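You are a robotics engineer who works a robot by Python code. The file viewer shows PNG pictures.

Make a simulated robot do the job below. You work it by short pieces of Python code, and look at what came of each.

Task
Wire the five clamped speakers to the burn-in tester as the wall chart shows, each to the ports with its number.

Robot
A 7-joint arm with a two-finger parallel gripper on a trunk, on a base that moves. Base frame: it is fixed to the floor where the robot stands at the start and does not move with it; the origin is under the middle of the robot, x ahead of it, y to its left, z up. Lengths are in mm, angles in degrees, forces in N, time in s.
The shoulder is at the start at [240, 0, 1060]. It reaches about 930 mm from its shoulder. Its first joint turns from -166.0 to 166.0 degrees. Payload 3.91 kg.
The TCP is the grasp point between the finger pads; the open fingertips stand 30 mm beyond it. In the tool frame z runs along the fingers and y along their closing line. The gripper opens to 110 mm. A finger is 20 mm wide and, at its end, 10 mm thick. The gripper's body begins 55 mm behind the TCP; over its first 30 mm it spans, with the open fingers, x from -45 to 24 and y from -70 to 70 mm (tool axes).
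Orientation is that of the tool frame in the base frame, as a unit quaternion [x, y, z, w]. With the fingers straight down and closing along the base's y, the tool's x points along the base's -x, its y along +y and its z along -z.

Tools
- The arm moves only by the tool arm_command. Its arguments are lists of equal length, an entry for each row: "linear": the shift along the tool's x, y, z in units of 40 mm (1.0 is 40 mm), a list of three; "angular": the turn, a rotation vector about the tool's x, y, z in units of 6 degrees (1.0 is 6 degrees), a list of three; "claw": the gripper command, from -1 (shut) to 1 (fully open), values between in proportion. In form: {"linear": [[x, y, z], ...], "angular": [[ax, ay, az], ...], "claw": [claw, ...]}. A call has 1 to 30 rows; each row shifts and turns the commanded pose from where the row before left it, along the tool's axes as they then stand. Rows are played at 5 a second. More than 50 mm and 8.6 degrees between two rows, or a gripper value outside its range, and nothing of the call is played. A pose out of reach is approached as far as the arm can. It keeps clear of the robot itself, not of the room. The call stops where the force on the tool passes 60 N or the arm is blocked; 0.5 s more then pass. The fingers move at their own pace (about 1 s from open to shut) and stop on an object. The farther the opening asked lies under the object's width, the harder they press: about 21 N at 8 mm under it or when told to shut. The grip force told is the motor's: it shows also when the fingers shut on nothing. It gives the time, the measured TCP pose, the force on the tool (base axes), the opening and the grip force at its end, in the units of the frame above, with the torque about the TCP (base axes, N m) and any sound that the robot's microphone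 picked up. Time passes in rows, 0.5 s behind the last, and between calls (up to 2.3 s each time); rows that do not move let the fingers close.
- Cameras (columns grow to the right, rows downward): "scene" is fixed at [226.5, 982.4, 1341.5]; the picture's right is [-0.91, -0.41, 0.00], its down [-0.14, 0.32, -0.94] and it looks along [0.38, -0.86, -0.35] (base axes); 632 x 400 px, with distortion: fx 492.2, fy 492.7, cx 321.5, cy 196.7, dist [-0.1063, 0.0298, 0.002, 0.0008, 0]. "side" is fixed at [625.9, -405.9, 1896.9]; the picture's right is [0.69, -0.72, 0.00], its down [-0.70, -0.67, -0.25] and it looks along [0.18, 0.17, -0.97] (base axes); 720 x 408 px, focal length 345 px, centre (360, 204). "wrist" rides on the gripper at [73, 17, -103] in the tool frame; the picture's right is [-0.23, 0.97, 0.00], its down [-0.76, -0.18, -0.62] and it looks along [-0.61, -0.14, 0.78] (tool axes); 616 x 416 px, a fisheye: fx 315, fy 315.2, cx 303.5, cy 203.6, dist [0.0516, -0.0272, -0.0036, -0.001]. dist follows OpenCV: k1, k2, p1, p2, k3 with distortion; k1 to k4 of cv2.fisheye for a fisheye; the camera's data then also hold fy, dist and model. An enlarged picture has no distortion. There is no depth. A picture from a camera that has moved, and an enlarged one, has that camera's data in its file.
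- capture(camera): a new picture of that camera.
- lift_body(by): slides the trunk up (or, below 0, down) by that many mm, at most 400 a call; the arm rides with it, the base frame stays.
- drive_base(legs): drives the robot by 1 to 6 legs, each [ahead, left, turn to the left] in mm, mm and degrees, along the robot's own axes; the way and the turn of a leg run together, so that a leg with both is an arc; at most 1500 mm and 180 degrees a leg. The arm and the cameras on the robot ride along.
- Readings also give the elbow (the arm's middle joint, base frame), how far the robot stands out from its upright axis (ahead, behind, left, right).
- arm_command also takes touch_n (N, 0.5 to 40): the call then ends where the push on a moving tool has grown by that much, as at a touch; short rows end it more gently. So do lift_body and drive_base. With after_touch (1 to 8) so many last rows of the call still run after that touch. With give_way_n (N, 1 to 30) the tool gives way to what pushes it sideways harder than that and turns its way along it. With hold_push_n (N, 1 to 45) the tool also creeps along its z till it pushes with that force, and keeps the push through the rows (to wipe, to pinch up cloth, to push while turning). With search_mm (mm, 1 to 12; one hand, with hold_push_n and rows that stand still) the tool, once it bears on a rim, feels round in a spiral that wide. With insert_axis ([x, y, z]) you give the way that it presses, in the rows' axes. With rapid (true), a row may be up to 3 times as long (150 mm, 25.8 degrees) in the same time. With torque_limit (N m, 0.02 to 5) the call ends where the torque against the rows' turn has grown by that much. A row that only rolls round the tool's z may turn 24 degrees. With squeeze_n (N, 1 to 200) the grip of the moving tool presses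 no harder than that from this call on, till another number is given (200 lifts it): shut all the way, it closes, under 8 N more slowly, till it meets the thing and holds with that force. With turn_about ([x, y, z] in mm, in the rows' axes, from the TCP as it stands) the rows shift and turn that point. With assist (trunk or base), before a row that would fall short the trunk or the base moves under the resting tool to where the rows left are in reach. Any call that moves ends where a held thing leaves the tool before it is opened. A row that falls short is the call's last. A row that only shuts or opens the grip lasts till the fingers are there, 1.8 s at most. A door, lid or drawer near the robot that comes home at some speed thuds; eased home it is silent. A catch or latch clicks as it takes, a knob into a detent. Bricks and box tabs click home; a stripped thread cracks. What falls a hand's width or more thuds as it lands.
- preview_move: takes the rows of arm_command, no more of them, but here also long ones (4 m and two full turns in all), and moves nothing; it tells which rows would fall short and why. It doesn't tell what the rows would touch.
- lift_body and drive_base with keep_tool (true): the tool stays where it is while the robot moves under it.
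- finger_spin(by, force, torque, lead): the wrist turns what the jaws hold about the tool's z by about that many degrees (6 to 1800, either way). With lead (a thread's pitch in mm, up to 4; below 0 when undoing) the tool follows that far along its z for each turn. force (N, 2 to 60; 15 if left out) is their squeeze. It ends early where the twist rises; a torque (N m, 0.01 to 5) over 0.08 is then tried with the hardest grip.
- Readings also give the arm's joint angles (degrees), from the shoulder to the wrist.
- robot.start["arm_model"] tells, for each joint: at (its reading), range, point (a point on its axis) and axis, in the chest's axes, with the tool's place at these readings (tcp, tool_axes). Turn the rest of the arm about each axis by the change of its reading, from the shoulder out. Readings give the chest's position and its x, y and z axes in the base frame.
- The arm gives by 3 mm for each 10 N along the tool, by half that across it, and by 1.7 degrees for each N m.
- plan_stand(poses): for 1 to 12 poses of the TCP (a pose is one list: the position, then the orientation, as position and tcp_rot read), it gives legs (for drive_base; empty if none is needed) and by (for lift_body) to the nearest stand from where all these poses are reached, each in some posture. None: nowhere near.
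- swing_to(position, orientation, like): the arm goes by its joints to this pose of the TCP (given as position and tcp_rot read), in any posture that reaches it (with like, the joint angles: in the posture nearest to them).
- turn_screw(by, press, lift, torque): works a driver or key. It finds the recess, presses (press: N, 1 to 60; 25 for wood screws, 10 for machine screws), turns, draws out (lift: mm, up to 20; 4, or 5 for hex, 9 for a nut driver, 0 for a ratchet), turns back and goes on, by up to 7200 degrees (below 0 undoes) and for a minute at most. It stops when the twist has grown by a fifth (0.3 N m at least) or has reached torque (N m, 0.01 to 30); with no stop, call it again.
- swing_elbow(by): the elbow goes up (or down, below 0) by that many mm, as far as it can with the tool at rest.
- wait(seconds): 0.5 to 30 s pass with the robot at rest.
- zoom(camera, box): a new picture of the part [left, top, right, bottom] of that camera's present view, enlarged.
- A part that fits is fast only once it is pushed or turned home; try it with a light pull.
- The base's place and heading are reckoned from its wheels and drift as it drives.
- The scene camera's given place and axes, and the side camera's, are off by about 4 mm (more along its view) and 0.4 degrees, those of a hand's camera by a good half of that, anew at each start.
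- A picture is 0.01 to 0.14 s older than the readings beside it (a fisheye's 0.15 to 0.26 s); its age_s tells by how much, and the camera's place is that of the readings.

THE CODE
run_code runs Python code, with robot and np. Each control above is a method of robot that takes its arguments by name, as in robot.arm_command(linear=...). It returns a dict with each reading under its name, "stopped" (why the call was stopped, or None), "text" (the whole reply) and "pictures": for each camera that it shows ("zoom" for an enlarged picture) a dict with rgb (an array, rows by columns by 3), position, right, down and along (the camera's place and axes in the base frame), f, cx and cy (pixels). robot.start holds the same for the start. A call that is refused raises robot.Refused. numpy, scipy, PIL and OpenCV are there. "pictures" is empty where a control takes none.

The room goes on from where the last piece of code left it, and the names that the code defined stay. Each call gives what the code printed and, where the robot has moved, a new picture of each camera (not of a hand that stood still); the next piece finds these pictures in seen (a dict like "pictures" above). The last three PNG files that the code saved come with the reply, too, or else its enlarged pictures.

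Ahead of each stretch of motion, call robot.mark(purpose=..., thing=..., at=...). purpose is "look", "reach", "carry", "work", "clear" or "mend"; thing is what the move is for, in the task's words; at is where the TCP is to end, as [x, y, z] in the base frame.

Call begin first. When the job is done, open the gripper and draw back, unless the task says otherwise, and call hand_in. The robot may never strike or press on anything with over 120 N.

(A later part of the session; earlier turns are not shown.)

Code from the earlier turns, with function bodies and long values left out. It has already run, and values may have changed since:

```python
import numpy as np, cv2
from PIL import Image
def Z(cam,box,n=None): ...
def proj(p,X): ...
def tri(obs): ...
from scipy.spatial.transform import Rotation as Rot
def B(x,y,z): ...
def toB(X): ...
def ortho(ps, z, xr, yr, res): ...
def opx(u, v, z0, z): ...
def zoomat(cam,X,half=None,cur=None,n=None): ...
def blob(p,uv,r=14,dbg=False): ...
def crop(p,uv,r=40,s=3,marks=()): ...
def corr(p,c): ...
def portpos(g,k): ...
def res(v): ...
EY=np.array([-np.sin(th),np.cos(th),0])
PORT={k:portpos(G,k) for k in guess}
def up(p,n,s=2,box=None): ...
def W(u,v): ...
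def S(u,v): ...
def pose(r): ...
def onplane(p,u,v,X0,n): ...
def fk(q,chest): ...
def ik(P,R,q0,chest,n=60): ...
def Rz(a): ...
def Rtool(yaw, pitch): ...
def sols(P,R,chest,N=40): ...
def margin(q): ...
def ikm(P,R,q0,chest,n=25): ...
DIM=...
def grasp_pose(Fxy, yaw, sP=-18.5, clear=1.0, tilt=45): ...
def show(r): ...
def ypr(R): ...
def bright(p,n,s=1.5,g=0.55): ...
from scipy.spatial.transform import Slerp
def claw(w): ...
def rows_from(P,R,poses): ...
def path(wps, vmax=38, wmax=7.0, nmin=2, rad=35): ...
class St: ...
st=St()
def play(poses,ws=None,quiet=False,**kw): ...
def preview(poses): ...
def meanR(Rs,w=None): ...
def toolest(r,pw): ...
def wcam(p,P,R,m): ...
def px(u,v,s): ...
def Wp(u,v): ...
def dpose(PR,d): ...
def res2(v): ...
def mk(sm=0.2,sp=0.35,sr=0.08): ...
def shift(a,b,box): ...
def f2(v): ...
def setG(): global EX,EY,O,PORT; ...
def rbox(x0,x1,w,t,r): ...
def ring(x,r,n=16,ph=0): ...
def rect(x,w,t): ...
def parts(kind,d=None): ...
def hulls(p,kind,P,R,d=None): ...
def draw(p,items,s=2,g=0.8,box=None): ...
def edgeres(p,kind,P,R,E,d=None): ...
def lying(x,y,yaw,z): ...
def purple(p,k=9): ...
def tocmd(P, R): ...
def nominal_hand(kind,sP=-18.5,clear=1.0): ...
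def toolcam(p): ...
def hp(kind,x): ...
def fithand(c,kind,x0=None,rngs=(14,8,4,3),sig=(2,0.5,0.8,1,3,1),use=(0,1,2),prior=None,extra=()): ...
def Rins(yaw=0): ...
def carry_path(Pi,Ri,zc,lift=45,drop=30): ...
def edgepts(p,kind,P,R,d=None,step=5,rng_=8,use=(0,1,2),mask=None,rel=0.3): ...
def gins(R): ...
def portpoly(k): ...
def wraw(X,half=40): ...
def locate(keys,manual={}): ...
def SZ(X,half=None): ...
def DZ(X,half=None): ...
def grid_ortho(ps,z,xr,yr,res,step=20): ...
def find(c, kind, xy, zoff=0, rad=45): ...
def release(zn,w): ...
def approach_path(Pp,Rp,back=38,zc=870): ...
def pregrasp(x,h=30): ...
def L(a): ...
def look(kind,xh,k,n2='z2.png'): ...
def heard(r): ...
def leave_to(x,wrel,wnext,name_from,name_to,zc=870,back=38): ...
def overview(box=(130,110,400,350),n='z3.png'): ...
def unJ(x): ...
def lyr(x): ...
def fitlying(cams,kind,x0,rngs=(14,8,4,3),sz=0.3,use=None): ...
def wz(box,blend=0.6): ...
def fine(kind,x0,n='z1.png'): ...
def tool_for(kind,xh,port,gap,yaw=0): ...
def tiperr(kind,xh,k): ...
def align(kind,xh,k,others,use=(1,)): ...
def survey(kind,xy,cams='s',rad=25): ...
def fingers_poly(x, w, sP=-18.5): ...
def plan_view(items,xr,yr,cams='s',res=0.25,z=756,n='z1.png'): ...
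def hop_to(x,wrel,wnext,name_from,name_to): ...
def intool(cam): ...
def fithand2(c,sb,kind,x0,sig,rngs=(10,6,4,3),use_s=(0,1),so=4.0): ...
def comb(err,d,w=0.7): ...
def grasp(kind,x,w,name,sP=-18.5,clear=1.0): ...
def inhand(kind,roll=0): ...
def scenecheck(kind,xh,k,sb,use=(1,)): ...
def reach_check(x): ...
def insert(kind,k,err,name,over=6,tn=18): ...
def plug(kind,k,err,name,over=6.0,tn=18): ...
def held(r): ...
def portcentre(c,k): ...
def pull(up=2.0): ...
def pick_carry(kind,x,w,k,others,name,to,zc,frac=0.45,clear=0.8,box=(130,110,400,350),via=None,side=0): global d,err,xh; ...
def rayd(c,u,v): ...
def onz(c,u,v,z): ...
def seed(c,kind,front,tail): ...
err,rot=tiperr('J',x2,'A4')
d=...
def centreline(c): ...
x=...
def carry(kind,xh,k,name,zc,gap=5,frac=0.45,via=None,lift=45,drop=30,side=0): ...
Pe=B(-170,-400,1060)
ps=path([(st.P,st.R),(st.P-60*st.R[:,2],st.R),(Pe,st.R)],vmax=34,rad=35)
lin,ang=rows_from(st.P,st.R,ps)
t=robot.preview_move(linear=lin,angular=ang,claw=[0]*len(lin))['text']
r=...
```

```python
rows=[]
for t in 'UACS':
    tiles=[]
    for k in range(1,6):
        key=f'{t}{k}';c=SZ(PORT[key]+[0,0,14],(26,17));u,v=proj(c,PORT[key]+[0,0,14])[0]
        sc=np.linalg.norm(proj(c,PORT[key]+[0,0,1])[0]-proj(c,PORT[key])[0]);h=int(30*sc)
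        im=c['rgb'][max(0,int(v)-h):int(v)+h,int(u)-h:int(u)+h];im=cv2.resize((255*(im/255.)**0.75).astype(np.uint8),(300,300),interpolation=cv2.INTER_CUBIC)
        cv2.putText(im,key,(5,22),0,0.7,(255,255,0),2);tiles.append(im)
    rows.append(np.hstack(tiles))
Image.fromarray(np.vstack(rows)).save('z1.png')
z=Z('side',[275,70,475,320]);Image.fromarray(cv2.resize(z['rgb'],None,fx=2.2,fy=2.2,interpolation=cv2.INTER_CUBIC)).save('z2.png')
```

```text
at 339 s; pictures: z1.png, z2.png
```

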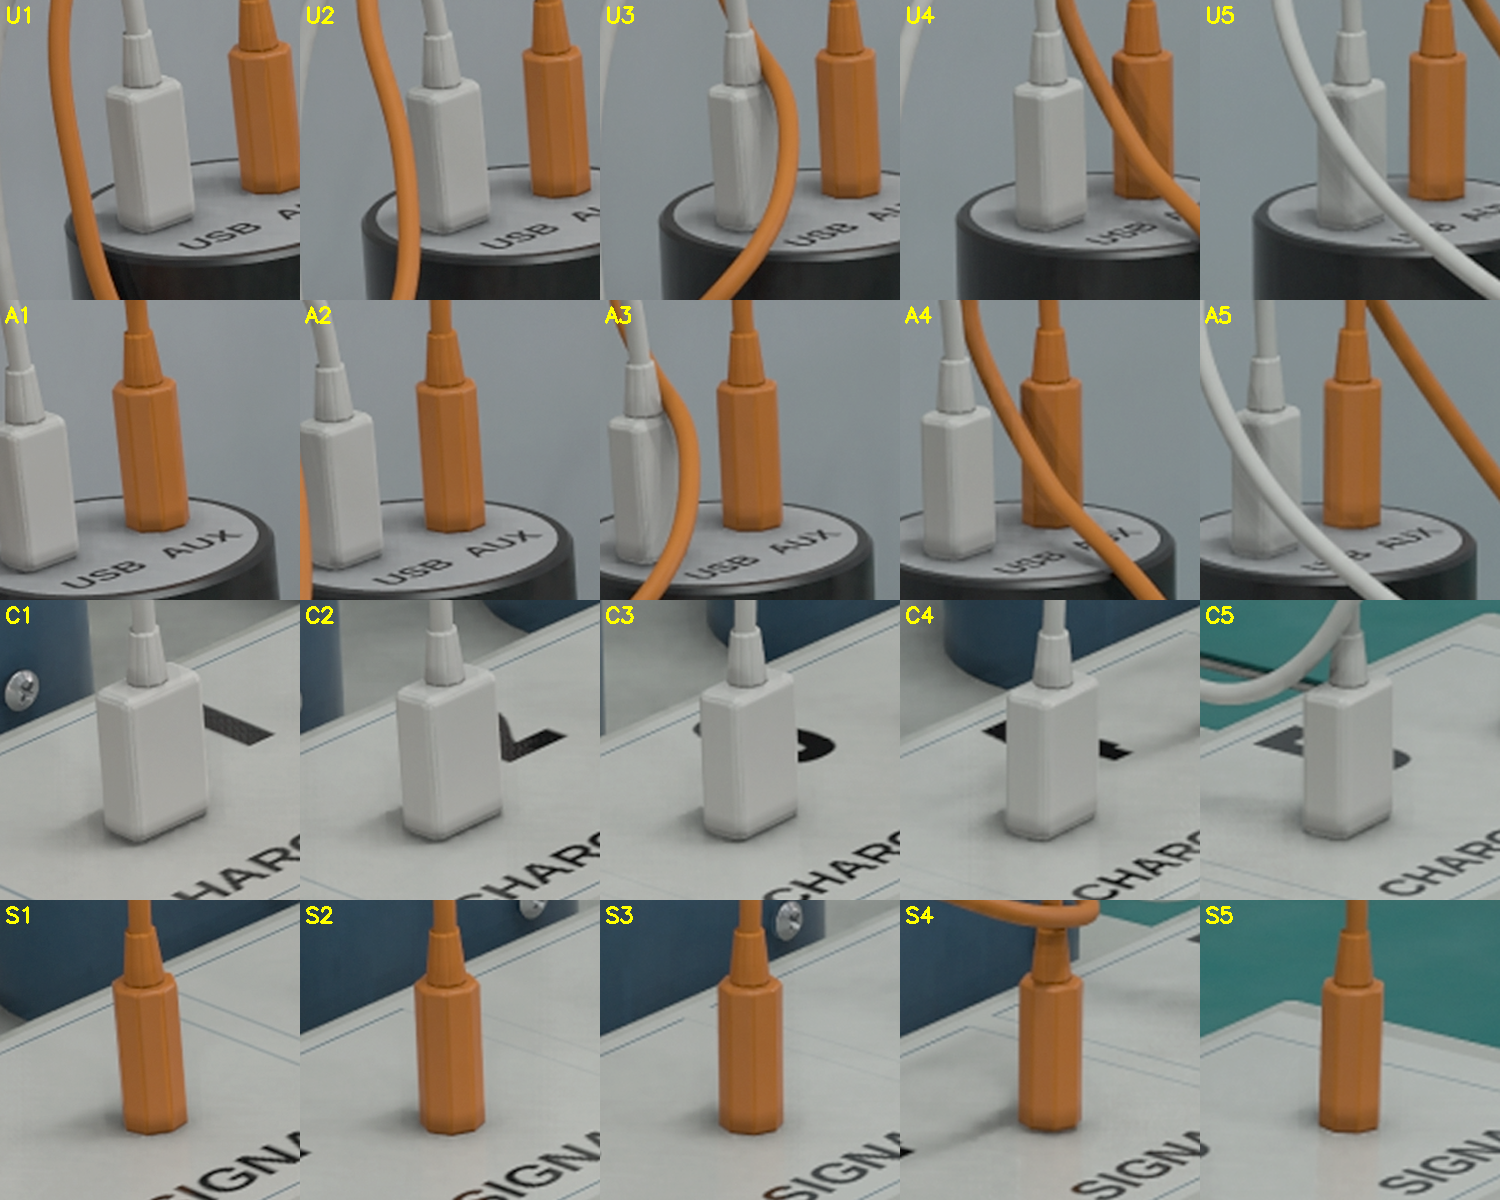

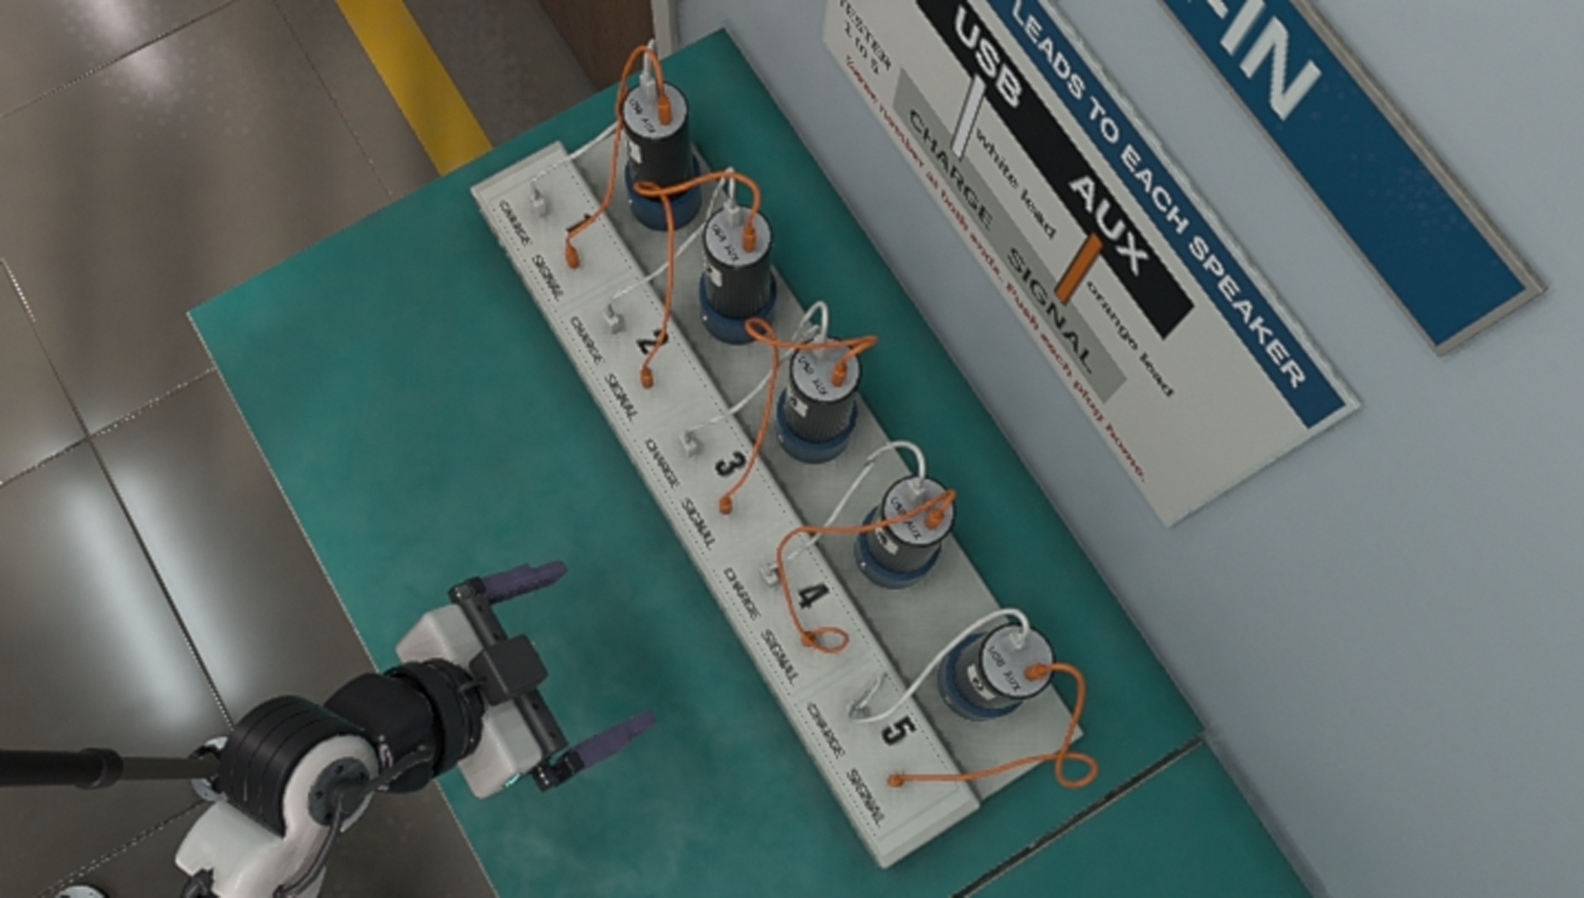

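Request:
hand_in()

```text
Handed in.
```

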